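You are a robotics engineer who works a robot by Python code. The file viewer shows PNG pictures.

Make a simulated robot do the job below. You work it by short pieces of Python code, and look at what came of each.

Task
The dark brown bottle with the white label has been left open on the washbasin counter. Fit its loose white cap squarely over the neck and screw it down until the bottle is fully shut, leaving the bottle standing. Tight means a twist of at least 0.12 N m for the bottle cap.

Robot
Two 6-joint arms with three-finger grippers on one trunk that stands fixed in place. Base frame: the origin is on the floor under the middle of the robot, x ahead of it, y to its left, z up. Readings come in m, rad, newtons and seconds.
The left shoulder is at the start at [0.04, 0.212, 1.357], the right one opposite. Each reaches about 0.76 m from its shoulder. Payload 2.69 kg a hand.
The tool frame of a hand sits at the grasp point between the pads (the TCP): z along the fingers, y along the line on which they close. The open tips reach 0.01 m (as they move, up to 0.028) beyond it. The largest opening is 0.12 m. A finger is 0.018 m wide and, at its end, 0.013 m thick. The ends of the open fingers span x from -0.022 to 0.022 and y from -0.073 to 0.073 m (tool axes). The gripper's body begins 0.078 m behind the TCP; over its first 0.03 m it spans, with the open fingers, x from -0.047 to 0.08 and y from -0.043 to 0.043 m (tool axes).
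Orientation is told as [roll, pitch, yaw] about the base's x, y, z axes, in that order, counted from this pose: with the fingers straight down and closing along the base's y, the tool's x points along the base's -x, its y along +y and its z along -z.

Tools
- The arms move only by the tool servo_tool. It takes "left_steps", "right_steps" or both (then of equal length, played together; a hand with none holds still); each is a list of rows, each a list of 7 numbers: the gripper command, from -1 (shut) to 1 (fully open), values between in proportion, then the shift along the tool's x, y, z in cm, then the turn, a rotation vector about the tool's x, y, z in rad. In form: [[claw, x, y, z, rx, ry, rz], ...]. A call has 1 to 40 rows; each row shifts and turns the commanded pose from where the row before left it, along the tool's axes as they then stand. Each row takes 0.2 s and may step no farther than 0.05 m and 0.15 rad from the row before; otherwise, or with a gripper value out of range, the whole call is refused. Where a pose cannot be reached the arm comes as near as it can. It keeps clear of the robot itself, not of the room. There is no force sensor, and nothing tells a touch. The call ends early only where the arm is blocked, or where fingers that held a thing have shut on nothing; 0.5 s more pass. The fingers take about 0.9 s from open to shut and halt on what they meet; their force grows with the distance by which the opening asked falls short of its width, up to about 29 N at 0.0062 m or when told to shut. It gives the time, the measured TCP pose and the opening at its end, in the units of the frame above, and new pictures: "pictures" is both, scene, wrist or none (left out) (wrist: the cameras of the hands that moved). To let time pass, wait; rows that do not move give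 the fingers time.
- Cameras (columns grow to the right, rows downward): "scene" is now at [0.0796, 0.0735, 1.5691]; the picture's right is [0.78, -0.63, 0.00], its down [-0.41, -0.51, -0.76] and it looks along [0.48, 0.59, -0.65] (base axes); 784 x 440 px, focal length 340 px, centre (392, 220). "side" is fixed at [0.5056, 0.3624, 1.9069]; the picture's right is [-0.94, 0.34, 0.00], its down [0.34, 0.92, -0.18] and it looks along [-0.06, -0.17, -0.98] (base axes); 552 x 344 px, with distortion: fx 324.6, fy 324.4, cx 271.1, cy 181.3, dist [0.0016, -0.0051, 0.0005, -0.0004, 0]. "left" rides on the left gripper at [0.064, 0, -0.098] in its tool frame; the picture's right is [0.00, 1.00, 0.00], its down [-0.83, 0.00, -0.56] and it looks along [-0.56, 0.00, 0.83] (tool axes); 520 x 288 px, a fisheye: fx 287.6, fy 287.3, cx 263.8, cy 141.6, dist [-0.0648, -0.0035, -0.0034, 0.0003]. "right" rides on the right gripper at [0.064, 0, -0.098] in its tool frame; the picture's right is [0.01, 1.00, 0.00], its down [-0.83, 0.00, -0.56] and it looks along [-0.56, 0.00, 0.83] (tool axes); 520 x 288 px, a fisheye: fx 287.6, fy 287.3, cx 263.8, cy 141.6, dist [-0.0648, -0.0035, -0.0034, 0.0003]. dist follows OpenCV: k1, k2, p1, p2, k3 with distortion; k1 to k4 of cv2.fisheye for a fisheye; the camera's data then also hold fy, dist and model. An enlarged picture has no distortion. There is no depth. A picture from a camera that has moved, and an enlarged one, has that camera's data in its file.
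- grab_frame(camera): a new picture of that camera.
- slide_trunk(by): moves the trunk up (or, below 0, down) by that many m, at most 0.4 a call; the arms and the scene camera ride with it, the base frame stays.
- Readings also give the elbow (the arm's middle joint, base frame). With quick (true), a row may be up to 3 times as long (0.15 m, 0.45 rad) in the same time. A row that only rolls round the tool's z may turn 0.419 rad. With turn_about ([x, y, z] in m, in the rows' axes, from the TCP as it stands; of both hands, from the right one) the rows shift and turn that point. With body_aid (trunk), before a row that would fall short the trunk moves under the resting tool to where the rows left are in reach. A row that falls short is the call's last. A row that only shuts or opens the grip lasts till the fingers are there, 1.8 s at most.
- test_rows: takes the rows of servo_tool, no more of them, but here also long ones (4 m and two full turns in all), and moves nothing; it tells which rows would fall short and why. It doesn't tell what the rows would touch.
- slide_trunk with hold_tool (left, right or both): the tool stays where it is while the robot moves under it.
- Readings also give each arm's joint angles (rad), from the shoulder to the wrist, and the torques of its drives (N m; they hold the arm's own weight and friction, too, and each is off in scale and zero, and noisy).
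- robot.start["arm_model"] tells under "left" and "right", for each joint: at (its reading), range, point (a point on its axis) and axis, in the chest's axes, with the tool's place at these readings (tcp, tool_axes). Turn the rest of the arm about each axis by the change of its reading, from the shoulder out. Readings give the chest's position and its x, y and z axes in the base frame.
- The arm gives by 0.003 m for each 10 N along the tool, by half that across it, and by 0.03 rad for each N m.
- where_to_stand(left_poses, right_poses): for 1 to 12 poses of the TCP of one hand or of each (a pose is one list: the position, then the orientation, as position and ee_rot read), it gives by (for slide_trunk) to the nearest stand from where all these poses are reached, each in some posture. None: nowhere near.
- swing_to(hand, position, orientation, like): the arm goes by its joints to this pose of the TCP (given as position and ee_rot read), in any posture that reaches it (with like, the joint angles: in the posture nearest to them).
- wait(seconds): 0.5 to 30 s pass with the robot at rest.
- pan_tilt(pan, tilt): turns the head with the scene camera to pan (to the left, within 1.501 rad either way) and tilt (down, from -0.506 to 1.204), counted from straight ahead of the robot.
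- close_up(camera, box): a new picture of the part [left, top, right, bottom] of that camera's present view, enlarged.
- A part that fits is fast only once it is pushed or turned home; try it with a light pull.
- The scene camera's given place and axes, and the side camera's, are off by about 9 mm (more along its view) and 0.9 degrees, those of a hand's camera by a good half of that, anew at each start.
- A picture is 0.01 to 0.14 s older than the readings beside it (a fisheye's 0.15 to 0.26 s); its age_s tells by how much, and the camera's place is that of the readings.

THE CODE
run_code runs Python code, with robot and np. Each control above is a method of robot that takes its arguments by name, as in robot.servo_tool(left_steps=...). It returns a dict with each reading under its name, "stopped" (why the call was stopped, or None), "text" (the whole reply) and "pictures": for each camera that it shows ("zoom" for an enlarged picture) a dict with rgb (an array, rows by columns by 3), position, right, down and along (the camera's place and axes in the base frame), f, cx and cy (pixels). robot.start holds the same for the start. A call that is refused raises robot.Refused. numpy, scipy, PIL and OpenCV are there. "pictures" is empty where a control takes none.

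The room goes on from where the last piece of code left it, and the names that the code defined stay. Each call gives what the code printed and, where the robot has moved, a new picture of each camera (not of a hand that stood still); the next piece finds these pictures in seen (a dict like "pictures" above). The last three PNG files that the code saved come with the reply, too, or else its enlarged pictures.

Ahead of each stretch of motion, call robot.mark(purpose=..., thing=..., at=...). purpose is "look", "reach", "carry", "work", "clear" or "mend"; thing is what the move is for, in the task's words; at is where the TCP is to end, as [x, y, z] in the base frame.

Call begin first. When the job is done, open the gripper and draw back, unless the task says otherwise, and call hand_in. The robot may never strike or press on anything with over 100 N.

Request:
begin()

```text
The code runs in /workdir/runs/start0.
t: 0.0
left_position: [0.2947, 0.4552, 1.0612]
left_ee_rot: [0.001, 0.001, -0.001]
left_width: 0.1199
left_joint angles: [-0.171, 1.449, 0.0, 1.888, 1.401, -1.445, 0.318]
left_joint torques: [3.87, 13.84, -0.23, 0.26, -0.09, 0.02, 0.02]
left_elbow: [0.0602, 0.5055, 1.3145]
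right_position: [0.5517, -0.2124, 1.1348]
right_ee_rot: [0.001, 0.001, -0.001]
right_width: 0.1201
right_joint angles: [1.216, 0.0, 0.0, 0.794, 0.0, -2.011, 0.0]
right_joint torques: [17.27, 0.22, -0.66, 3.95, 0.29, 0.18, 0.08]
right_elbow: [0.325, -0.2098, 1.2828]
trunk travel left (down, up): [-0.483, 0.014]
chest position: [-0.0, 0.0009, 1.357]
chest axes: [[1.0, 0.0, -0.0002], [0.0, 1.0, -0.0002], [0.0002, 0.0002, 1.0]]
head pan, tilt: [0.89, 0.71]
at 0 s; pictures: scene, right, left, side
```

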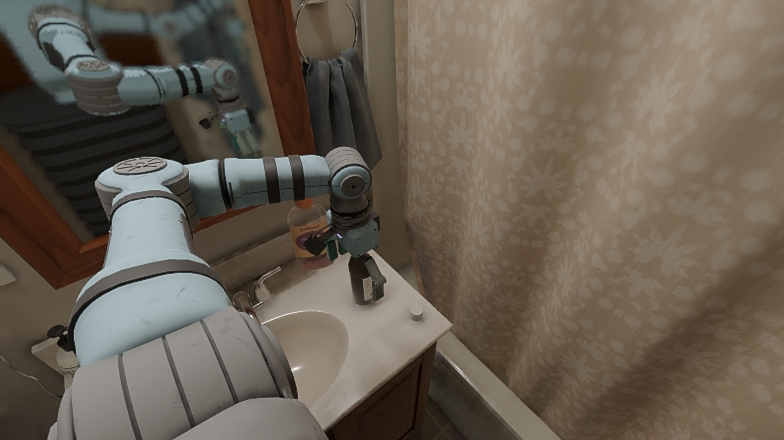

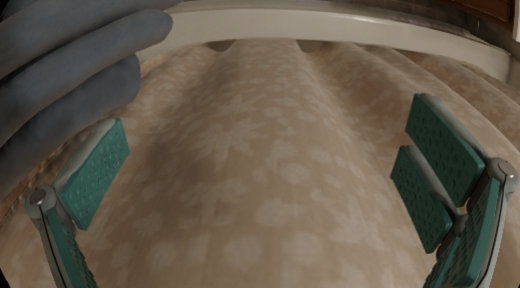

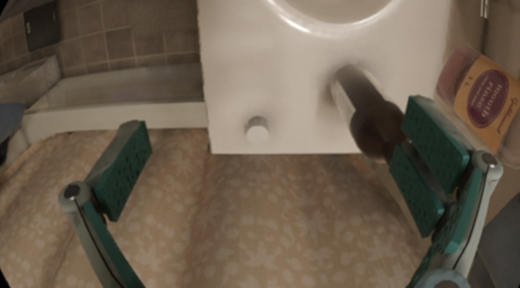

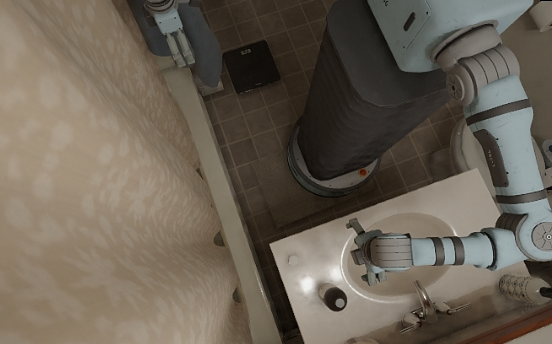

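```python
import json
print({k:v for k,v in robot.start.items() if k not in('pictures','text')})
for k,p in robot.start['pictures'].items():
    print(k,{a:b for a,b in p.items() if a!='rgb'})
from PIL import Image
z1=robot.close_up(camera='scene',box=[320,230,460,340])
z2=robot.close_up(camera='side',box=[270,240,370,325])
z3=robot.close_up(camera='left',box=[220,40,440,190])
for z in (z1,z2,z3):
    p=z['pictures']['zoom'];print({a:b for a,b in p.items() if a!='rgb'},p['rgb'].shape)
```

```text
{'stopped': None, 't': 0.0, 'left_position': [0.2947, 0.4552, 1.0612], 'left_ee_rot': [0.001, 0.001, -0.001], 'left_width': 0.1199, 'left_joint angles': [-0.171, 1.449, 0.0, 1.888, 1.401, -1.445, 0.318], 'left_joint torques': [3.87, 13.84, -0.23, 0.26, -0.09, 0.02, 0.02], 'left_elbow': [0.0602, 0.5055, 1.3145], 'right_position': [0.5517, -0.2124, 1.1348], 'right_ee_rot': [0.001, 0.001, -0.001], 'right_width': 0.1201, 'right_joint angles': [1.216, 0.0, 0.0, 0.794, 0.0, -2.011, 0.0], 'right_joint torques': [17.27, 0.22, -0.66, 3.95, 0.29, 0.18, 0.08], 'right_elbow': [0.325, -0.2098, 1.2828], 'trunk travel left (down, up)': [-0.483, 0.014], 'chest position': [-0.0, 0.0009, 1.357], 'chest axes': [[1.0, 0.0, -0.0002], [0.0, 1.0, -0.0002], [0.0002, 0.0002, 1.0]], 'head pan, tilt': [0.89, 0.71], 'arm_model': {'left': {'at': [-0.17104, 1.4495, 0.0, 1.8881, 1.40237, -1.44601, 0.31713], 'range': [[-1.15192, 2.96706], [-0.40143, 2.56563], [0.0, 0.0], [0.03491, 2.51327], [-2.86234, 2.86234], [-2.00713, 2.00713], [-3.00197, 3.00197]], 'point': [[0.0398, 0.1471, 0.0001], [0.0398, 0.2118, 0.0001], [0.0379, 0.2991, -0.0103], [0.061, 0.5028, -0.0395], [0.1411, 0.5052, -0.0536], [0.2942, 0.455, -0.0738], [0.2942, 0.455, -0.1288]], 'axis': [[0.0, -1.0, -0.0002], [0.9854, 0.0, -0.1701], [0.0, 0.0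, 0.0], [-0.1689, -0.1208, -0.9782], [-0.9427, 0.3096, 0.1245], [-0.3121, -0.9501, -0.0002], [0.0, -0.0002, 1.0]], 'slides': [False, False, False, False, False, False, False], 'tcp': [0.2942, 0.455, -0.2942], 'tool_axes': [[-1.0, 0.0003, 0.0], [0.0003, 1.0, 0.0002], [0.0, 0.0002, -1.0]]}, 'right': {'at': [1.21597, 0.0, 0.0, 0.79325, -0.00017, -2.0101, -0.0007], 'range': [[-1.15192, 2.96706], [-0.40143, 2.56563], [0.0, 0.0], [0.03491, 2.51327], [-2.86234, 2.86234], [-2.00713, 2.00713], [-3.00197, 3.00197]], 'point': [[0.0398, -0.1476, 0.0001], [0.0398, -0.2123, 0.0001], [0.1222, -0.2123, -0.0305], [0.3243, -0.2123, -0.0758], [0.4052, -0.2123, -0.0684], [0.5523, -0.2123, 0.0006], [0.5523, -0.2123, -0.0544]], 'axis': [[0.0, -1.0, -0.0002], [-0.3473, 0.0002, -0.9377], [0.0, 0.0, 0.0], [0.0, -1.0, -0.0002], [0.9054, -0.0001, 0.4247], [-0.0001, -1.0, -0.0001], [-0.0007, 0.0001, -1.0]], 'slides': [False, False, False, False, False, False, False], 'tcp': [0.5521, -0.2123, -0.2198], 'tool_axes': [[-1.0, -0.0007, 0.0007], [-0.0007, 1.0, 0.0001], [-0.0007, 0.0001, -1.0]]}}}
scene {'position': array([0.0796, 0.0735, 1.5691]), 'right': array([ 0.777 , -0.6294,  0.    ]), 'down': array([-0.4109, -0.5073, -0.7575]), 'along': array([ 0.4768,  0.5886, -0.6528]), 'f': 340.1, 'cx': 392.0, 'cy': 220.0, 'age_s': 0.048}
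right {'position': array([ 0.4892, -0.2122,  1.2346]), 'right': array([-5.6e-03,  1.0e+00, -7.0e-04]), 'down': array([0.8322, 0.0051, 0.5544]), 'along': array([ 0.5544,  0.0025, -0.8322]), 'f': 287.6, 'cx': 263.8, 'cy': 141.6, 'fy': 287.3, 'dist': array([-0.0648, -0.0035, -0.0034,  0.0003]), 'model': 'fisheye', 'age_s': 0.213}
left {'position': array([0.2303, 0.4568, 1.1603]), 'right': array([ 5.8e-03,  1.0e+00, -2.0e-04]), 'down': array([ 0.8309, -0.0046,  0.5564]), 'along': array([ 0.5563, -0.0034, -0.8309]), 'f': 287.6, 'cx': 263.8, 'cy': 141.6, 'fy': 287.3, 'dist': array([-0.0648, -0.0035, -0.0034,  0.0003]), 'model': 'fisheye', 'age_s': 0.217}
side {'position': array([0.5056, 0.3624, 1.9069]), 'right': array([-0.9398,  0.3416,  0.    ]), 'down': array([ 0.3359,  0.9241, -0.1824]), 'along': array([-0.0623, -0.1714, -0.9832]), 'f': 324.6, 'cx': 271.1, 'cy': 181.3, 'fy': 324.4, 'dist': array([ 0.0016, -0.0051,  0.0005, -0.0004,  0.    ]), 'model': 'radial', 'age_s': 0.046}
{'position': array([0.0796, 0.0735, 1.5691]), 'right': array([ 0.777 , -0.6294,  0.    ]), 'down': array([-0.4109, -0.5073, -0.7575]), 'along': array([ 0.4768,  0.5886, -0.6528]), 'f': 1360.5, 'cx': 400.0, 'cy': -40.0, 'age_s': 0.048} (440, 784, 3)
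{'position': array([0.5056, 0.3624, 1.9069]), 'right': array([-0.9398,  0.3416,  0.    ]), 'down': array([ 0.3359,  0.9241, -0.1824]), 'along': array([-0.0623, -0.1714, -0.9832]), 'f': 1323.9, 'cx': 76.4, 'cy': -239.5, 'age_s': 0.046} (347, 552, 3)
{'position': array([0.2303, 0.4568, 1.1603]), 'right': array([ 5.8e-03,  1.0e+00, -2.0e-04]), 'down': array([ 0.8309, -0.0046,  0.5564]), 'along': array([ 0.5563, -0.0034, -0.8309]), 'f': 551.3, 'cx': 89.0, 'cy': 328.1, 'age_s': 0.217} (520, 520, 3)
at 0 s; pictures: 002_zoom.png, 003_zoom.png, 004_zoom.png
```

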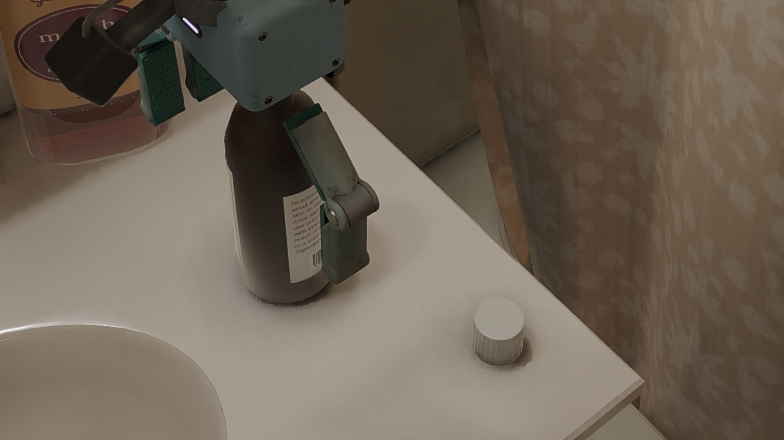

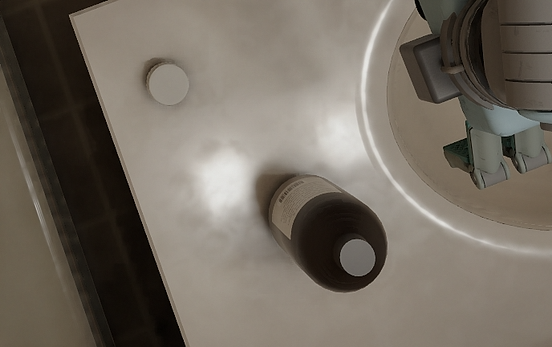

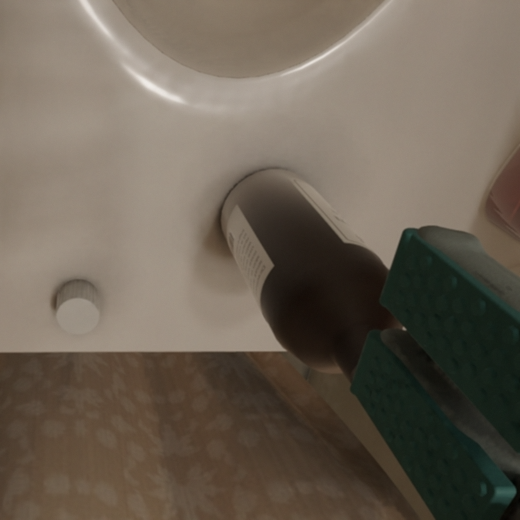

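```python
import cv2
from scipy.spatial.transform import Rotation as Rot
def ray(p,u,v):
    if p.get('model')=='fisheye':
        K=np.array([[p['f'],0,p['cx']],[0,p['fy'],p['cy']],[0,0,1]])
        x,y=cv2.fisheye.undistortPoints(np.array([[[u,v]]],float),K,np.array(p['dist']))[0,0]
    elif p.get('model')=='radial':
        K=np.array([[p['f'],0,p['cx']],[0,p['fy'],p['cy']],[0,0,1]])
        x,y=cv2.undistortPoints(np.array([[[u,v]]],float),K,np.array(p['dist']))[0,0]
    else:
        x=(u-p['cx'])/p['f'];y=(v-p['cy'])/p['f']
    d=np.array(p['along'])+x*np.array(p['right'])+y*np.array(p['down'])
    return np.array(p['position']),d/np.linalg.norm(d)
def proj(p,X):
    X=np.atleast_2d(X)-p['position']
    c=np.stack([X@p['right'],X@p['down'],X@p['along']],1)
    if p.get('model')=='fisheye':
        K=np.array([[p['f'],0,p['cx']],[0,p['fy'],p['cy']],[0,0,1]])
        return cv2.fisheye.projectPoints(c[None],np.zeros(3),np.zeros(3),K,np.array(p['dist']))[0][0]
    return np.stack([p['cx']+p['f']*c[:,0]/c[:,2],p['cy']+p.get('fy',p['f'])*c[:,1]/c[:,2]],1)
def tri(rs):
    A=np.zeros((3,3));b=np.zeros(3)
    for o,d in rs:
        M=np.eye(3)-np.outer(d,d);A+=M;b+=M@o
    X=np.linalg.solve(A,b)
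    return X,[float(np.linalg.norm(np.cross(X-o,d))) for o,d in rs]
def onz(r,z):
    o,d=r;return o+d*(z-o[2])/d[2]
np.set_printoptions(precision=4,suppress=True)
P1,P2,P3=[z['pictures']['zoom'] for z in (z1,z2,z3)]
print('cap top',tri([ray(P1,499,317),ray(P2,168.5,84),ray(P3,78,316)]))
print('corner',tri([ray(P1,644,381),ray(P2,70,16),ray(robot.start['pictures']['left'],211,153)]))
a=robot.close_up(camera='side',box=[305,270,365,320])['pictures']['zoom']
b=robot.close_up(camera='left',box=[228,100,288,160])['pictures']['zoom']
c=robot.close_up(camera='scene',box=[230,150,480,440])['pictures']['zoom']
for p in(a,b,c):print({x:y for x,y in p.items() if x!='rgb'})
```

```text
cap top (array([0.4593, 0.4452, 0.8026]), [0.004393104429160358, 0.00296257533955651, 0.0018829312372613733])
corner (array([0.5164, 0.3646, 0.7691]), [0.005467897082134359, 0.0047255286225193205, 0.001071548529453652])
{'position': array([0.5056, 0.3624, 1.9069]), 'right': array([-0.9398,  0.3416,  0.    ]), 'down': array([ 0.3359,  0.9241, -0.1824]), 'along': array([-0.0623, -0.1714, -0.9832]), 'f': 2249.8, 'cx': -167.0, 'cy': -614.8, 'age_s': 0.046}
{'position': array([0.2303, 0.4568, 1.1603]), 'right': array([ 0.0058,  1.    , -0.0002]), 'down': array([ 0.8309, -0.0046,  0.5564]), 'along': array([ 0.5563, -0.0034, -0.8309]), 'f': 1939.8, 'cx': 299.6, 'cy': 339.4, 'age_s': 0.217}
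{'position': array([0.0796, 0.0735, 1.5691]), 'right': array([ 0.777 , -0.6294,  0.    ]), 'down': array([-0.4109, -0.5073, -0.7575]), 'along': array([ 0.4768,  0.5886, -0.6528]), 'f': 516.1, 'cx': 448.1, 'cy': 106.2, 'age_s': 0.048}
at 0 s; pictures: 005_zoom.png, 006_zoom.png, 007_zoom.png
```

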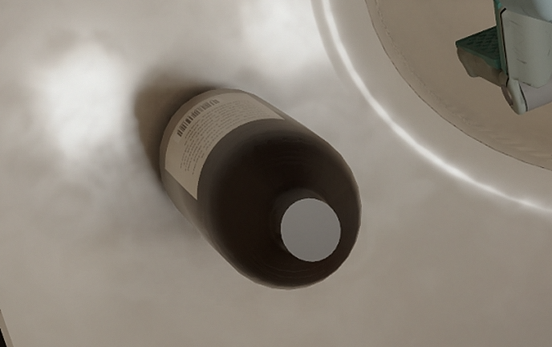

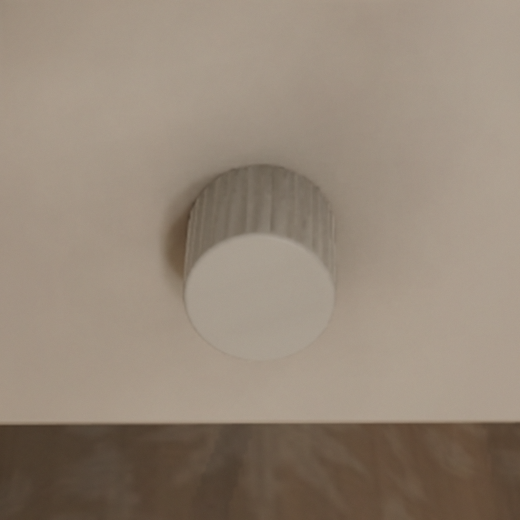

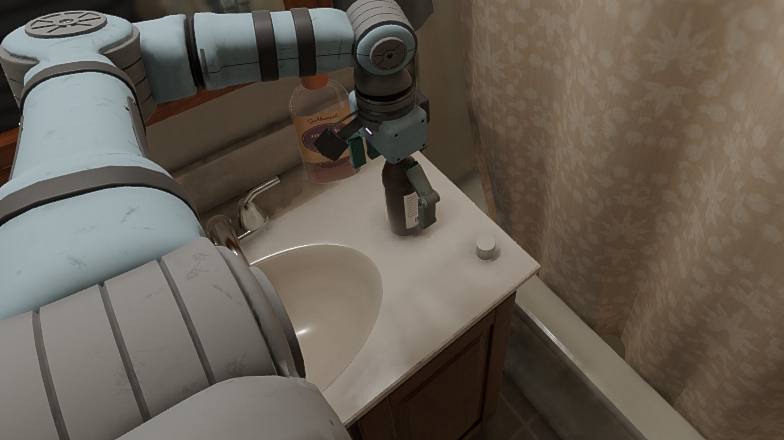

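```python
for zc in (0.765,0.772,0.78):
    print(zc)
    pts=[(221,215),(226,196),(240,178),(268,168),(290,171),(225,233)]
    W=np.array([onz(ray(P3,*q),zc)[:2] for q in pts])
    def circ(W):
        A=np.c_[2*W,np.ones(len(W))];s=np.linalg.lstsq(A,(W**2).sum(1),rcond=None)[0]
        return s[:2],np.sqrt(s[2]+s[:2]@s[:2])
    print(' left',circ(W))
    pts=[(245,285),(255,297),(270,303),(290,304),(310,300),(326,290)]
    W=np.array([onz(ray(P1,*q),zc)[:2] for q in pts]);print(' scene',circ(W))
    print(' mouthwash',onz(ray(P1,100,160),zc),onz(ray(P1,40,158),zc),onz(ray(P1,170,135),zc),'corner back',onz(ray(P1,322,78),zc))
for z in (0.9,0.93,0.96,0.99):
    print(z,onz(ray(a,310.5,230),z))
print(robot.start['text'])
```

```text
0.765
 left (array([0.3887, 0.5881]), np.float64(0.03266543720702908))
 scene (array([0.3949, 0.5897]), np.float64(0.03613557103759949))
 mouthwash [0.3375 0.7604 0.765 ] [0.3024 0.7915 0.765 ] [0.3932 0.7485 0.765 ] corner back [0.5235 0.7234 0.765 ]
0.772
 left (array([0.3859, 0.5858]), np.float64(0.03208699536426695))
 scene (array([0.3922, 0.5852]), np.float64(0.03582099698303049))
 mouthwash [0.3352 0.7545 0.772 ] [0.3004 0.7852 0.772 ] [0.3905 0.7426 0.772 ] corner back [0.5196 0.7177 0.772 ]
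0.78
 left (array([0.3827, 0.5831]), np.float64(0.031425918972515725))
 scene (array([0.389, 0.58 ]), np.float64(0.035461483777837234))
 mouthwash [0.3327 0.7476 0.78  ] [0.2982 0.7781 0.78  ] [0.3873 0.7359 0.78  ] corner back [0.5152 0.7112 0.78  ]
0.9 [0.3757 0.5999 0.9   ]
0.93 [0.3796 0.5929 0.93  ]
0.96 [0.3835 0.5858 0.96  ]
0.99 [0.3873 0.5787 0.99  ]
t: 0.0
left_position: [0.2947, 0.4552, 1.0612]
left_ee_rot: [0.001, 0.001, -0.001]
left_width: 0.1199
left_joint angles: [-0.171, 1.449, 0.0, 1.888, 1.401, -1.445, 0.318]
left_joint torques: [3.87, 13.84, -0.23, 0.26, -0.09, 0.02, 0.02]
left_elbow: [0.0602, 0.5055, 1.3145]
right_position: [0.5517, -0.2124, 1.1348]
right_ee_rot: [0.001, 0.001, -0.001]
right_width: 0.1201
right_joint angles: [1.216, 0.0, 0.0, 0.794, 0.0, -2.011, 0.0]
right_joint torques: [17.27, 0.22, -0.66, 3.95, 0.29, 0.18, 0.08]
right_elbow: [0.325, -0.2098, 1.2828]
trunk travel left (down, up): [-0.483, 0.014]
chest position: [-0.0, 0.0009, 1.357]
chest axes: [[1.0, 0.0, -0.0002], [0.0, 1.0, -0.0002], [0.0002, 0.0002, 1.0]]
head pan, tilt: [0.89, 0.71]
at 0 s; pictures: none, as the robot has not moved
```

```python
from scipy.optimize import least_squares
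AM=robot.start['arm_model']
def fk(h,q,chest=(0,0,1.357)):
    m=AM[h];R=np.eye(3);t=np.zeros(3);pts=[]
    for i in range(7):
        ax=np.array(m['axis'][i]);p=np.array(m['point'][i]);pts.append(R@p+t+chest)
        if np.linalg.norm(ax)<.5: continue
        Ri=Rot.from_rotvec(ax/np.linalg.norm(ax)*(q[i]-m['at'][i])).as_matrix()
        t=R@(p-Ri@p)+t;R=R@Ri
    return R@np.array(m['tcp'])+t+chest,R@np.array(m['tool_axes']).T,np.array(pts)
R0=np.diag([-1.,1,-1])
def rpy2R(r): return Rot.from_euler('xyz',r).as_matrix()@R0
def R2rpy(R): return Rot.from_matrix(R@R0).as_euler('xyz')
def ik(h,p,R,q0,cz):
    idx=[0,1,3,4,5,6];rg=np.array(AM[h]['range'])[idx]
    def f(x):
        q=np.zeros(7);q[idx]=x;P,Q,_=fk(h,q,(0,0,cz))
        return np.r_[P-p,0.3*Rot.from_matrix(Q@R.T).as_rotvec()]
    s=least_squares(f,np.clip(np.array(q0)[idx],rg[:,0]+1e-3,rg[:,1]-1e-3),bounds=(rg[:,0],rg[:,1]))
    q=np.zeros(7);q[idx]=s.x;return q,np.linalg.norm(s.fun)
q0=robot.start['left_joint angles']
for dz in (-0.12,-0.16,-0.2,-0.24):
    print(dz)
    for p in ([0.459,0.445,0.80],[0.459,0.445,0.9],[0.43,0.5,1.02],[0.387,0.585,1.03],[0.387,0.585,0.96]):
        q,e=ik('left',np.array(p),rpy2R([0,0,0]),q0,1.357+dz);print('  ',p,q,round(e,4),fk('left',q,(0,0,1.357+dz))[2][3])
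print(robot.where_to_stand(left_poses=[[0.459,0.445,0.80,0,0,0],[0.387,0.585,1.03,0,0,0],[0.387,0.585,0.96,0,0,0]])['text'])
try: print(robot.where_to_stand(right_poses=[[0.387,0.585,0.85,1.57,0,0]])['text'])
except Exception as e: print(e)
s1=robot.close_up(camera='side',box=[100,0,260,120])['pictures']['zoom']
s2=robot.close_up(camera='right',box=[0,0,520,288])['pictures']['zoom']
```

```text
-0.12
   [0.459, 0.445, 0.8] [ 0.8074  0.4755  0.      0.5696  0.325  -1.4425 -0.3991] 0.0 [0.2472 0.346  1.0769]
   [0.459, 0.445, 0.9] [ 0.784   0.5518  0.      1.0043  0.3963 -1.8464 -0.2966] 0.0 [0.2357 0.3655 1.0799]
   [0.43, 0.5, 1.02] [ 1.0858  0.6974  0.      0.8319  0.3461 -2.0071 -0.4903] 0.0238 [0.2515 0.4001 1.1569]
   [0.387, 0.585, 1.03] [ 1.0567  0.9004  0.      0.8129  0.4399 -2.0071 -0.6359] 0.0012 [0.212  0.4415 1.1717]
   [0.387, 0.585, 0.96] [ 0.8793  0.8876  0.      0.7888  0.5384 -1.8369 -0.6021] 0.0 [0.2    0.4392 1.1405]
-0.16
   [0.459, 0.445, 0.8] [ 0.7609  0.5096  0.      0.8105  0.3621 -1.6349 -0.3435] 0.0 [0.2363 0.3548 1.0309]
   [0.459, 0.445, 0.9] [ 0.8333  0.5723  0.      1.0782  0.4058 -1.9658 -0.281 ] 0.0 [0.2408 0.3706 1.0519]
   [0.43, 0.5, 1.02] [ 1.3375  0.6611  0.      0.5835  0.1587 -2.0071 -0.5865] 0.0325 [0.2713 0.3918 1.1706]
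   [0.387, 0.585, 1.03] [ 1.3174  0.8572  0.      0.5996  0.2115 -2.0071 -0.7531] 0.0105 [0.2325 0.4334 1.1758]
   [0.387, 0.585, 0.96] [ 0.9631  0.9024  0.      0.8257  0.502  -1.9428 -0.6079] 0.0 [0.2047 0.4419 1.1161]
-0.2
   [0.459, 0.445, 0.8] [ 0.7685  0.5391  0.      0.9528  0.3873 -1.7813 -0.309 ] 0.0 [0.2345 0.3623 0.9955]
   [0.459, 0.445, 0.9] [ 0.944   0.5744  0.      1.0114  0.3683 -2.0071 -0.3206] 0.0138 [0.2554 0.3711 1.0352]
   [0.43, 0.5, 1.02] [-0.7871  2.4313  0.      1.0188  2.634  -1.2427 -0.3696] 0.0 [0.2167 0.4029 1.2945]
   [0.387, 0.585, 1.03] [-0.8379  2.2802  0.      0.7136  2.6019 -1.4134 -0.6197] 0.0 [0.2002 0.4342 1.2644]
   [0.387, 0.585, 0.96] [ 1.1213  0.8892  0.      0.758   0.3834 -2.0071 -0.6697] 0.0047 [0.2182 0.4394 1.1018]
-0.24
   [0.459, 0.445, 0.8] [ 0.8058  0.5629  0.      1.0457  0.4026 -1.9077 -0.2873] 0.0 [0.2378 0.3683 0.9654]
   [0.459, 0.445, 0.9] [ 1.1486  0.5485  0.      0.7907  0.2446 -2.0071 -0.4084] 0.0302 [0.2793 0.3647 1.0399]
   [0.43, 0.5, 1.02] [-0.745   2.4598  0.      0.9347  2.6486 -1.3633 -0.3926] 0.0 [0.2144 0.3965 1.2657]
   [0.387, 0.585, 1.03] [-0.8452  2.3214  0.      0.5588  2.635  -1.5583 -0.6688] 0.0 [0.2077 0.4261 1.2292]
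   [0.387, 0.585, 0.96] [ 1.3776  0.8484  0.      0.5544  0.1601 -2.0071 -0.7731] 0.0112 [0.2353 0.4317 1.1071]
by: None
by: None
at 0 s; pictures: scene, side, 010_zoom.png, 011_zoom.png
```

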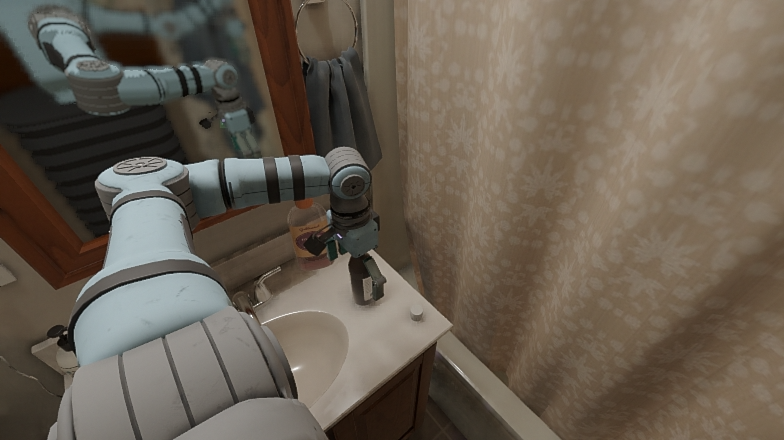

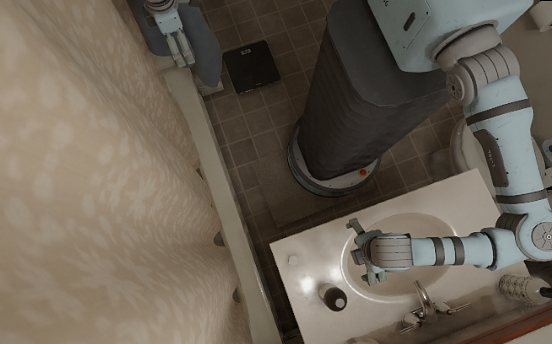

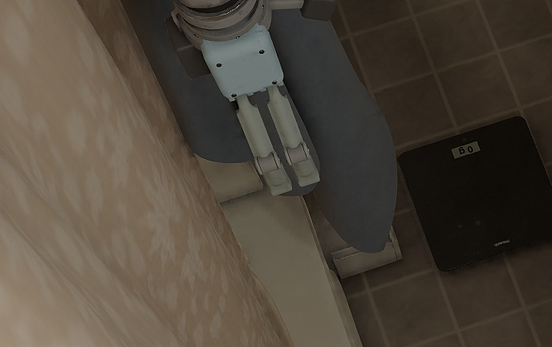

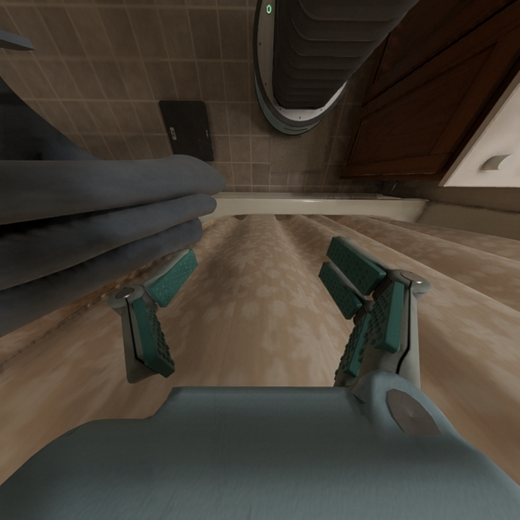

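```python
for p in ([0.459,0.445,0.805],[0.387,0.585,1.03],[0.387,0.585,1.01],[0.387,0.585,0.99],[0.387,0.585,0.96]):
    for yaw in (0,1.5,3.0):
        print(p,yaw,robot.where_to_stand(left_poses=[p+[0,0,yaw]])['text'])
for dz in (-0.06,-0.08,-0.09,-0.1,-0.11):
    print(dz)
    for p in ([0.459,0.445,0.805],[0.43,0.5,0.98],[0.387,0.585,1.02],[0.387,0.585,0.96]):
        q,e=ik('left',np.array(p),rpy2R([0,0,0]),q0,1.357+dz);print('  ',p,q,round(e,4))
print({x:y for x,y in s2.items() if x!='rgb'})
print('towel tip',tri([ray(s1,375,252),ray(s2,224,182)]))
print('cap',tri([ray(s2,503,160),ray(P3,78,316)]))
for p in ([0.3,0.15,1.0],[0.35,0.2,1.0],[0.35,0.3,0.9],[0.3,0.4,0.88]):
    print(p,robot.where_to_stand(right_poses=[p+[1.57,0,0]])['text'])
```

```text
[0.459, 0.445, 0.805] 0 by: -0.3
[0.459, 0.445, 0.805] 1.5 by: -0.3
[0.459, 0.445, 0.805] 3.0 by: -0.3
[0.387, 0.585, 1.03] 0 by: None
[0.387, 0.585, 1.03] 1.5 by: None
[0.387, 0.585, 1.03] 3.0 by: None
[0.387, 0.585, 1.01] 0 by: None
[0.387, 0.585, 1.01] 1.5 by: None
[0.387, 0.585, 1.01] 3.0 by: None
[0.387, 0.585, 0.99] 0 by: None
[0.387, 0.585, 0.99] 1.5 by: None
[0.387, 0.585, 0.99] 3.0 by: None
[0.387, 0.585, 0.96] 0 by: None
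[0.387, 0.585, 0.96] 1.5 by: None
[0.387, 0.585, 0.96] 3.0 by: None
-0.06
   [0.459, 0.445, 0.805] [ 0.8865  0.4373  0.      0.2094  0.2954 -1.1359 -0.4683] 0.0138
   [0.43, 0.5, 0.98] [ 0.7694  0.7015  0.      0.9949  0.505  -1.8596 -0.3753] 0.0
   [0.387, 0.585, 1.02] [ 0.8793  0.8876  0.      0.7888  0.5384 -1.8369 -0.6021] 0.0
   [0.387, 0.585, 0.96] [ 0.8323  0.8386  0.      0.6363  0.5262 -1.6484 -0.6434] 0.0
-0.08
   [0.459, 0.445, 0.805] [ 0.9236  0.4464  0.      0.2094  0.2834 -1.1857 -0.4709] 0.0057
   [0.43, 0.5, 0.98] [ 0.7961  0.7139  0.      1.029   0.5088 -1.9174 -0.3671] 0.0
   [0.387, 0.585, 1.02] [ 0.9167  0.897   0.      0.8125  0.5249 -1.8914 -0.6018] 0.0
   [0.387, 0.585, 0.96] [ 0.8352  0.8582  0.      0.7041  0.5391 -1.717  -0.6223] 0.0
-0.09
   [0.459, 0.445, 0.805] [ 0.9425  0.4509  0.      0.2094  0.277  -1.2107 -0.4722] 0.0018
   [0.43, 0.5, 0.98] [ 0.8118  0.7191  0.      1.0428  0.509  -1.9454 -0.3645] 0.0
   [0.387, 0.585, 1.02] [ 0.9388  0.9002  0.      0.8203  0.5147 -1.9175 -0.6041] 0.0
   [0.387, 0.585, 0.96] [ 0.842   0.8668  0.      0.7307  0.5421 -1.7487 -0.6147] 0.0
-0.1
   [0.459, 0.445, 0.805] [ 0.8694  0.4606  0.      0.3924  0.3003 -1.3264 -0.437 ] 0.0
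   [0.43, 0.5, 0.98] [ 0.8291  0.7237  0.      1.0545  0.5078 -1.9728 -0.363 ] 0.0
   [0.387, 0.585, 1.02] [ 0.9631  0.9024  0.      0.8257  0.502  -1.9428 -0.6079] 0.0
   [0.387, 0.585, 0.96] [ 0.8518  0.8746  0.      0.7535  0.543  -1.7791 -0.6088] 0.0
-0.11
   [0.459, 0.445, 0.805] [ 0.8219  0.4707  0.      0.5228  0.3184 -1.4101 -0.4094] 0.0
   [0.43, 0.5, 0.98] [ 0.8477  0.7276  0.      1.0642  0.5053 -1.9997 -0.3626] 0.0
   [0.387, 0.585, 1.02] [ 0.9894  0.9036  0.      0.8285  0.4868 -1.9673 -0.6133] 0.0
   [0.387, 0.585, 0.96] [ 0.8643  0.8816  0.      0.7727  0.5418 -1.8085 -0.6047] 0.0
{'position': array([ 0.4892, -0.2122,  1.2346]), 'right': array([-0.0056,  1.    , -0.0007]), 'down': array([0.8322, 0.0051, 0.5544]), 'along': array([ 0.5544,  0.0025, -0.8322]), 'f': 121.2, 'cx': 259.8, 'cy': 259.8, 'age_s': 0.213}
towel tip (array([ 0.5077, -0.3986,  0.488 ]), [0.00475008113086009, 0.004750081130860478])
cap (array([0.4461, 0.4457, 0.8145]), [0.004382081998648524, 0.004382081998648592])
[0.3, 0.15, 1.0] by: None
[0.35, 0.2, 1.0] by: None
[0.35, 0.3, 0.9] by: None
[0.3, 0.4, 0.88] by: None
at 0 s; pictures: scene, side
```

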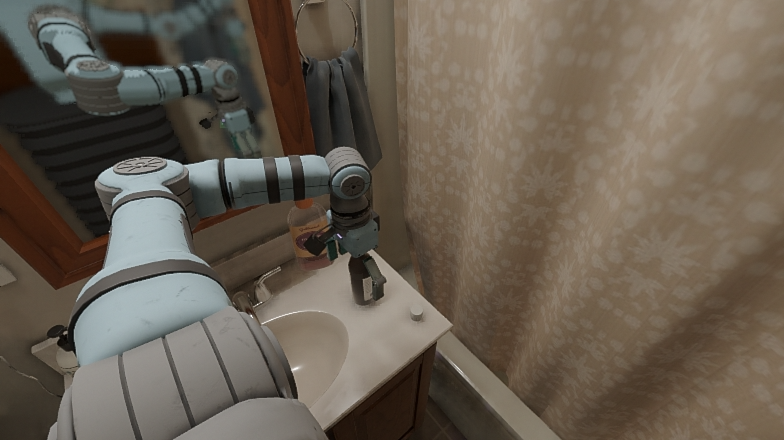

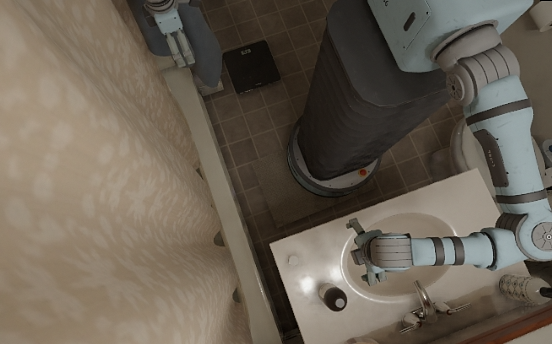

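```python
def mkrows(p,R,wps):
    rows=[];p=np.array(p,float)
    for g,P,Q in wps:
        d=R.T@(np.array(P)-p)*100;r=Rot.from_matrix(R.T@Q).as_rotvec()
        rows.append([float(g),*map(float,d),*map(float,r)]);p=np.array(P,float);R=Q
    return rows
pL=np.array(robot.start['left_position']);RL=rpy2R(robot.start['left_ee_rot'])
for P in ([0.387,0.585,1.06],[0.387,0.585,1.03],[0.387,0.585,1.0],[0.387,0.585,0.96],[0.387,0.585,1.12],[0.387,0.585,1.14],[0.459,0.445,0.92],[0.459,0.445,0.95],[0.459,0.445,1.0]):
    print(P,robot.test_rows(left_steps=mkrows(pL,RL,[(1,P,rpy2R([0,0,0]))]))['text'])
```

```text
[0.387, 0.585, 1.06] every row is in reach
[0.387, 0.585, 1.03] every row is in reach
[0.387, 0.585, 1.0] every row is in reach
[0.387, 0.585, 0.96] left hand would fall short: row 1 (row 1: the arm is stretched; short by 0.004 m and 0.0 rad; the last pose is in reach with the trunk moved by -0.05 m; with body_aid the robot looks for a place from which the rows are in reach)
[0.387, 0.585, 1.12] every row is in reach
[0.387, 0.585, 1.14] left hand would fall short: row 1 (row 1: joint 5 at its end (1 is at the shoulder); short by 0.052 m and 0.0 rad; another posture of the arm reaches the last pose; with body_aid the robot looks for a place from which the rows are in reach)
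[0.459, 0.445, 0.92] every row is in reach
[0.459, 0.445, 0.95] every row is in reach
[0.459, 0.445, 1.0] every row is in reach
at 0 s; pictures: scene, side
```

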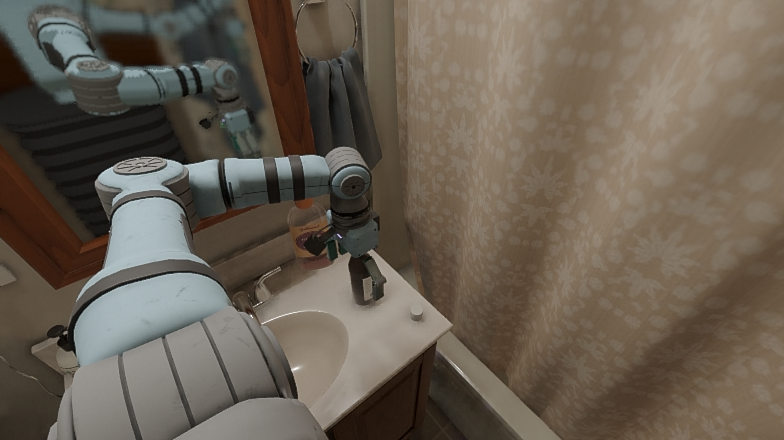

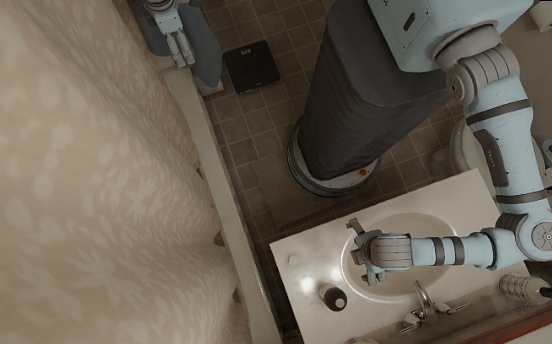

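```python
robot.mark(purpose='reach',thing='white bottle cap',at=[0.459,0.445,0.808])
r=robot.slide_trunk(by=-0.11)
print(r['text'])
```

```text
t: 1.9
left_position: [0.2934, 0.4552, 0.9514]
left_ee_rot: [0.001, 0.001, -0.001]
left_width: 0.1199
left_joint angles: [-0.171, 1.452, 0.0, 1.888, 1.405, -1.447, 0.318]
left_joint torques: [3.53, 13.36, -0.29, -0.02, -0.15, 0.06, -0.03]
left_elbow: [0.063, 0.5008, 1.2031]
right_position: [0.5528, -0.2126, 1.0267]
right_ee_rot: [0.001, 0.001, -0.001]
right_width: 0.1201
right_joint angles: [1.22, 0.0, 0.0, 0.789, 0.0, -2.011, -0.002]
right_joint torques: [16.52, 0.94, -0.53, 3.88, 0.3, 0.36, 0.11]
right_elbow: [0.3266, -0.2108, 1.1716]
trunk travel left (down, up): [-0.373, 0.124]
chest position: [0.001, -0.0003, 1.2447]
chest axes: [[1.0, 0.0, -0.0001], [0.0, 1.0, -0.0001], [0.0001, 0.0001, 1.0]]
head pan, tilt: [0.89, 0.71]
at 2 s; pictures: scene, right, left, side
```

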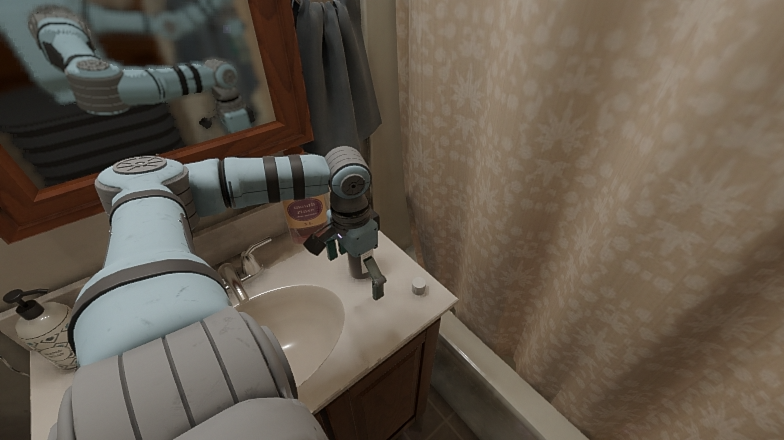

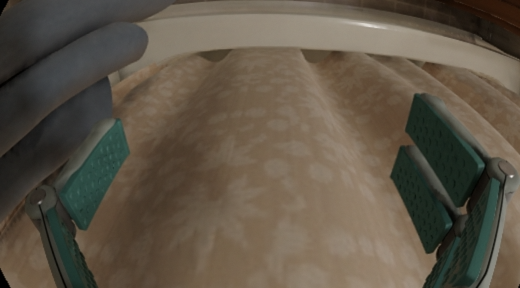

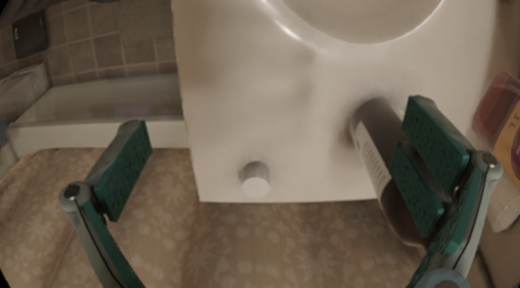

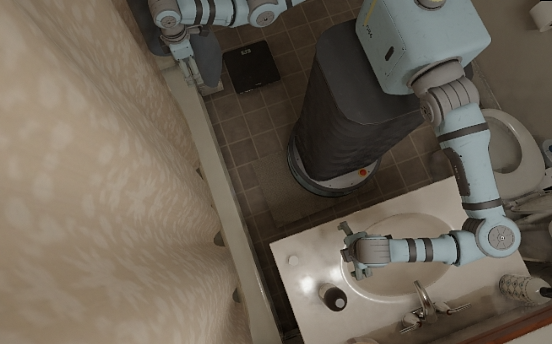

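```python
S1=dict(seen)
b2=robot.close_up(camera='left',box=[220,145,290,215])['pictures']['zoom']
def path(p0,y0,ctrl,y1,n,g0,g1):
    out=[];C=[np.array(p0,float)]+[np.array(c,float) for c in ctrl]
    for i in range(1,n+1):
        t=i/n;s=0.5*t+0.5*(3*t*t-2*t**3)
        B=C
        while len(B)>1:B=[(1-s)*u+s*v for u,v in zip(B[:-1],B[1:])]
        out.append((g0+(g1-g0)*t,B[0],rpy2R([0,0,y0+(y1-y0)*s])))
    return out
wp=path(r['left_position'],0,[[0.36,0.445,0.885],[0.459,0.445,0.88]],2.0,18,1,0.15)
q=r['left_joint angles']
for g,P,Q in wp:
    q,e=ik('left',P,Q,q,1.2447);print(P,q,round(e,4))
rows=mkrows(r['left_position'],rpy2R(r['left_ee_rot']),wp)
print(robot.test_rows(left_steps=rows)['text'])
print(np.abs(np.array(rows)).max(0))
```

```text
[0.2977 0.4546 0.9472] [-0.0928  1.3554  0.      1.8731  1.3381 -1.5457  0.3597] 0.0
[0.3033 0.4538 0.9421] [-0.0189  1.261   0.      1.8496  1.2675 -1.6366  0.4112] 0.0
[0.3099 0.4529 0.9363] [ 0.0436  1.1779  0.      1.8206  1.1993 -1.708   0.4734] 0.0
[0.3176 0.452  0.9301] [ 0.1001  1.1018  0.      1.7861  1.1309 -1.7657  0.5439] 0.0
[0.3262 0.451  0.9238] [ 0.1529  1.0313  0.      1.7462  1.0619 -1.8117  0.6212] 0.0
[0.3357 0.4501 0.9174] [ 0.2036  0.9658  0.      1.701   0.9926 -1.8471  0.7039] 0.0
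[0.3459 0.4491 0.9113] [ 0.2532  0.9053  0.      1.6508  0.9236 -1.8729  0.791 ] 0.0
[0.3568 0.4483 0.9056] [ 0.3024  0.8495  0.      1.5959  0.8558 -1.8896  0.8814] 0.0
[0.3681 0.4476 0.9003] [ 0.3515  0.7985  0.      1.5365  0.7901 -1.8982  0.9741] 0.0
[0.3797 0.4469 0.8957] [ 0.4008  0.7521  0.      1.4731  0.7272 -1.8994  1.0682] 0.0
[0.3915 0.4463 0.8917] [ 0.4503  0.7102  0.      1.4063  0.6678 -1.894   1.1623] 0.0
[0.4032 0.4459 0.8884] [ 0.5     0.6728  0.      1.3367  0.6124 -1.8829  1.255 ] 0.0
[0.4146 0.4456 0.8857] [ 0.5493  0.6396  0.      1.2651  0.5615 -1.8671  1.3447] 0.0
[0.4255 0.4453 0.8836] [ 0.598   0.6105  0.      1.1925  0.5153 -1.8473  1.4297] 0.0
[0.4356 0.4451 0.8821] [ 0.645   0.5855  0.      1.1204  0.474  -1.8249  1.5082] 0.0
[0.4448 0.4451 0.8811] [ 0.6894  0.5644  0.      1.0508  0.438  -1.8009  1.5782] 0.0
[0.4527 0.445  0.8804] [ 0.7298  0.5471  0.      0.9863  0.4076 -1.7771  1.638 ] 0.0
[0.459 0.445 0.88 ] [ 0.7641  0.5338  0.      0.9304  0.3832 -1.7553  1.6857] 0.0
every row is in reach
[0.9528 0.8049 1.1315 0.6358 0.001  0.001  0.1385]
at 2 s; pictures: scene, side, 045_zoom.png
```

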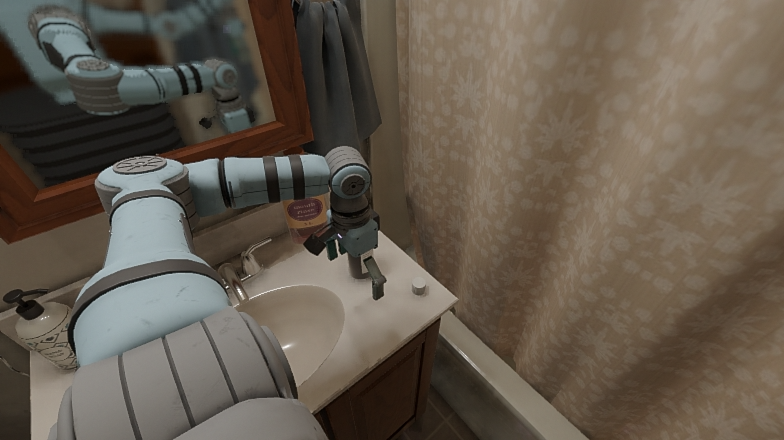

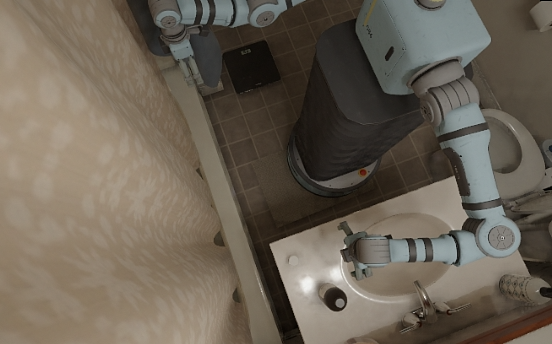

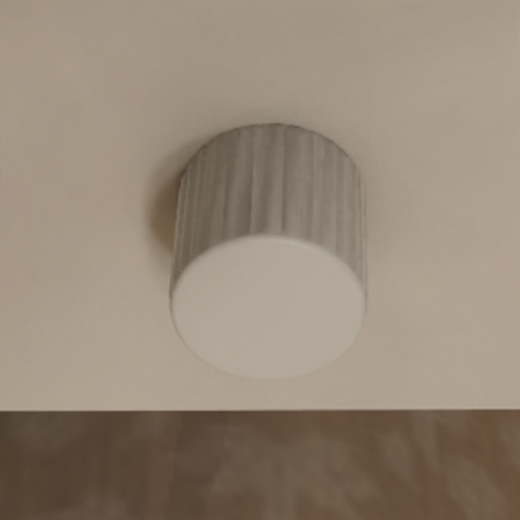

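```python
print(tri([ray(b,259,297),ray(b2,268,307)]))
robot.mark(purpose='reach',thing='white bottle cap',at=[0.459,0.445,0.808])
r=robot.servo_tool(left_steps=rows)
print(r['text'])
b3=robot.close_up(camera='left',box=[200,0,330,130])['pictures']['zoom']
n3=robot.close_up(camera='left',box=[130,100,400,288])['pictures']['zoom']
c3=robot.close_up(camera='scene',box=[320,195,450,305])['pictures']['zoom']
```

```text
(array([0.4529, 0.4459, 0.8115]), [0.0008752435716150377, 0.0008752435716150095])
t: 6.0
left_position: [0.4597, 0.4446, 0.8777]
left_ee_rot: [0.004, 0.0, 1.998]
left_width: 0.0685
left_joint angles: [0.768, 0.531, 0.0, 0.915, 0.379, -1.745, 1.681]
left_joint torques: [9.27, 6.71, -0.18, 5.94, 0.01, 0.05, -0.04]
left_elbow: [0.2347, 0.3597, 1.0838]
right_position: [0.5527, -0.2113, 1.0248]
right_ee_rot: [0.001, 0.001, -0.001]
right_width: 0.1201
right_joint angles: [1.218, 0.0, 0.0, 0.789, 0.0, -2.009, 0.0]
right_joint torques: [18.16, 0.92, -0.27, 3.52, 0.36, 0.18, 0.15]
right_elbow: [0.3266, -0.2108, 1.1716]
left joints allow a turn about the tool's z of: [4.538, -1.222]
trunk travel left (down, up): [-0.373, 0.124]
chest position: [0.0012, -0.0003, 1.2449]
chest axes: [[1.0, 0.0, -0.0003], [0.0, 1.0, -0.0001], [0.0003, 0.0001, 1.0]]
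head pan, tilt: [0.89, 0.71]
at 6 s; pictures: scene, left, side, 049_zoom.png, 050_zoom.png, 051_zoom.png
```

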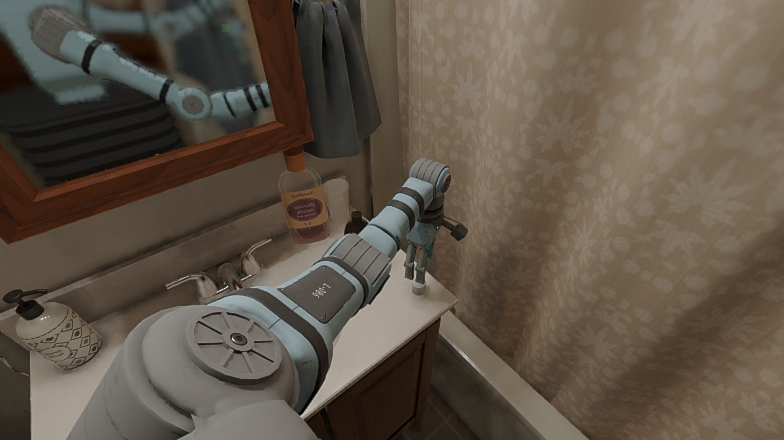

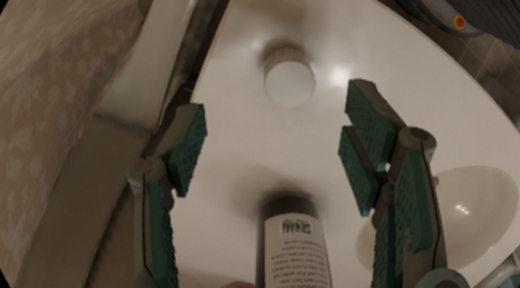

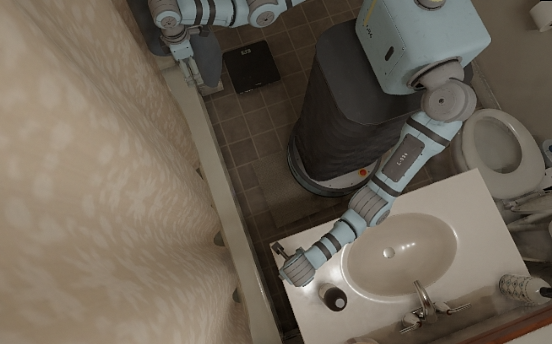

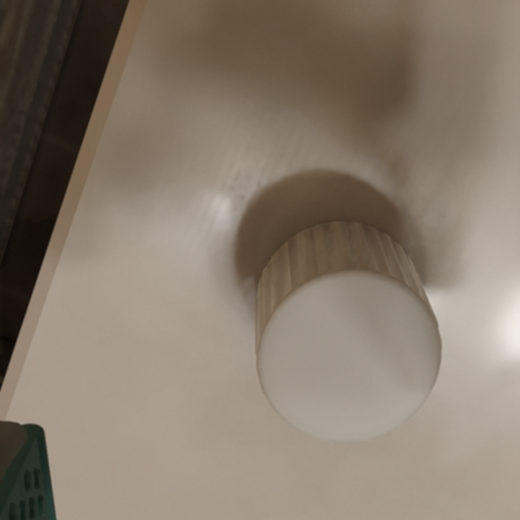

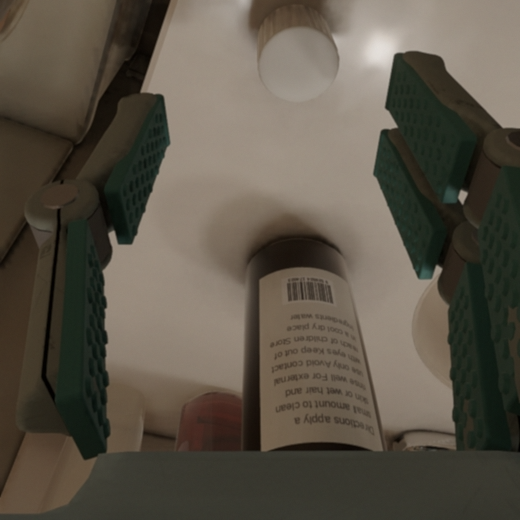

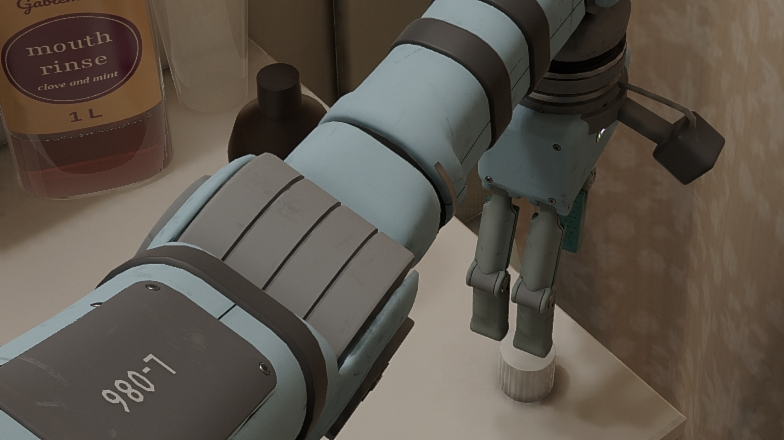

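```python
S2=dict(seen);r2=r
f3=robot.close_up(camera='left',box=[160,60,400,230])['pictures']['zoom']
fl=robot.close_up(camera='left',box=[130,90,250,210])['pictures']['zoom']
fr=robot.close_up(camera='left',box=[295,70,445,220])['pictures']['zoom']
k3=robot.close_up(camera='scene',box=[330,195,380,245])['pictures']['zoom']
for p in(b3,fl,fr,k3):print({x:y for x,y in p.items() if x!='rgb'})
print(tri([ray(b,259,297),ray(b2,268,307),ray(b3,349,356)]))
print('neck',tri([ray(a,310.5,230),ray(c3,278,77)]))
```

```text
{'position': array([0.4873, 0.3868, 0.9771]), 'right': array([-0.912 , -0.4103,  0.0037]), 'down': array([-0.3396,  0.7597,  0.5545]), 'along': array([-0.2303,  0.5044, -0.8322]), 'f': 996.8, 'cx': 255.0, 'cy': 560.3, 'age_s': 0.217}
{'position': array([0.4873, 0.3868, 0.9771]), 'right': array([-0.912 , -0.4103,  0.0037]), 'down': array([-0.3396,  0.7597,  0.5545]), 'along': array([-0.2303,  0.5044, -0.8322]), 'f': 1090.8, 'cx': 572.0, 'cy': 222.4, 'age_s': 0.217}
{'position': array([0.4873, 0.3868, 0.9771]), 'right': array([-0.912 , -0.4103,  0.0037]), 'down': array([-0.3396,  0.7597,  0.5545]), 'along': array([-0.2303,  0.5044, -0.8322]), 'f': 764.1, 'cx': -83.6, 'cy': 247.6, 'age_s': 0.217}
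{'position': array([0.0796, 0.0733, 1.4586]), 'right': array([ 0.777 , -0.6295, -0.0001]), 'down': array([-0.411 , -0.5072, -0.7575]), 'along': array([ 0.4768,  0.5887, -0.6528]), 'f': 2993.1, 'cx': 717.6, 'cy': 220.0, 'age_s': 0.048}
(array([0.4471, 0.4439, 0.8173]), [0.003527857157530798, 0.0013772840681611734, 0.004835590991618927])
neck (array([0.3862, 0.582 , 0.9694]), [0.002107478921207003, 0.002107478921206743])
at 6 s; pictures: 054_zoom.png, 055_zoom.png, 056_zoom.png
```

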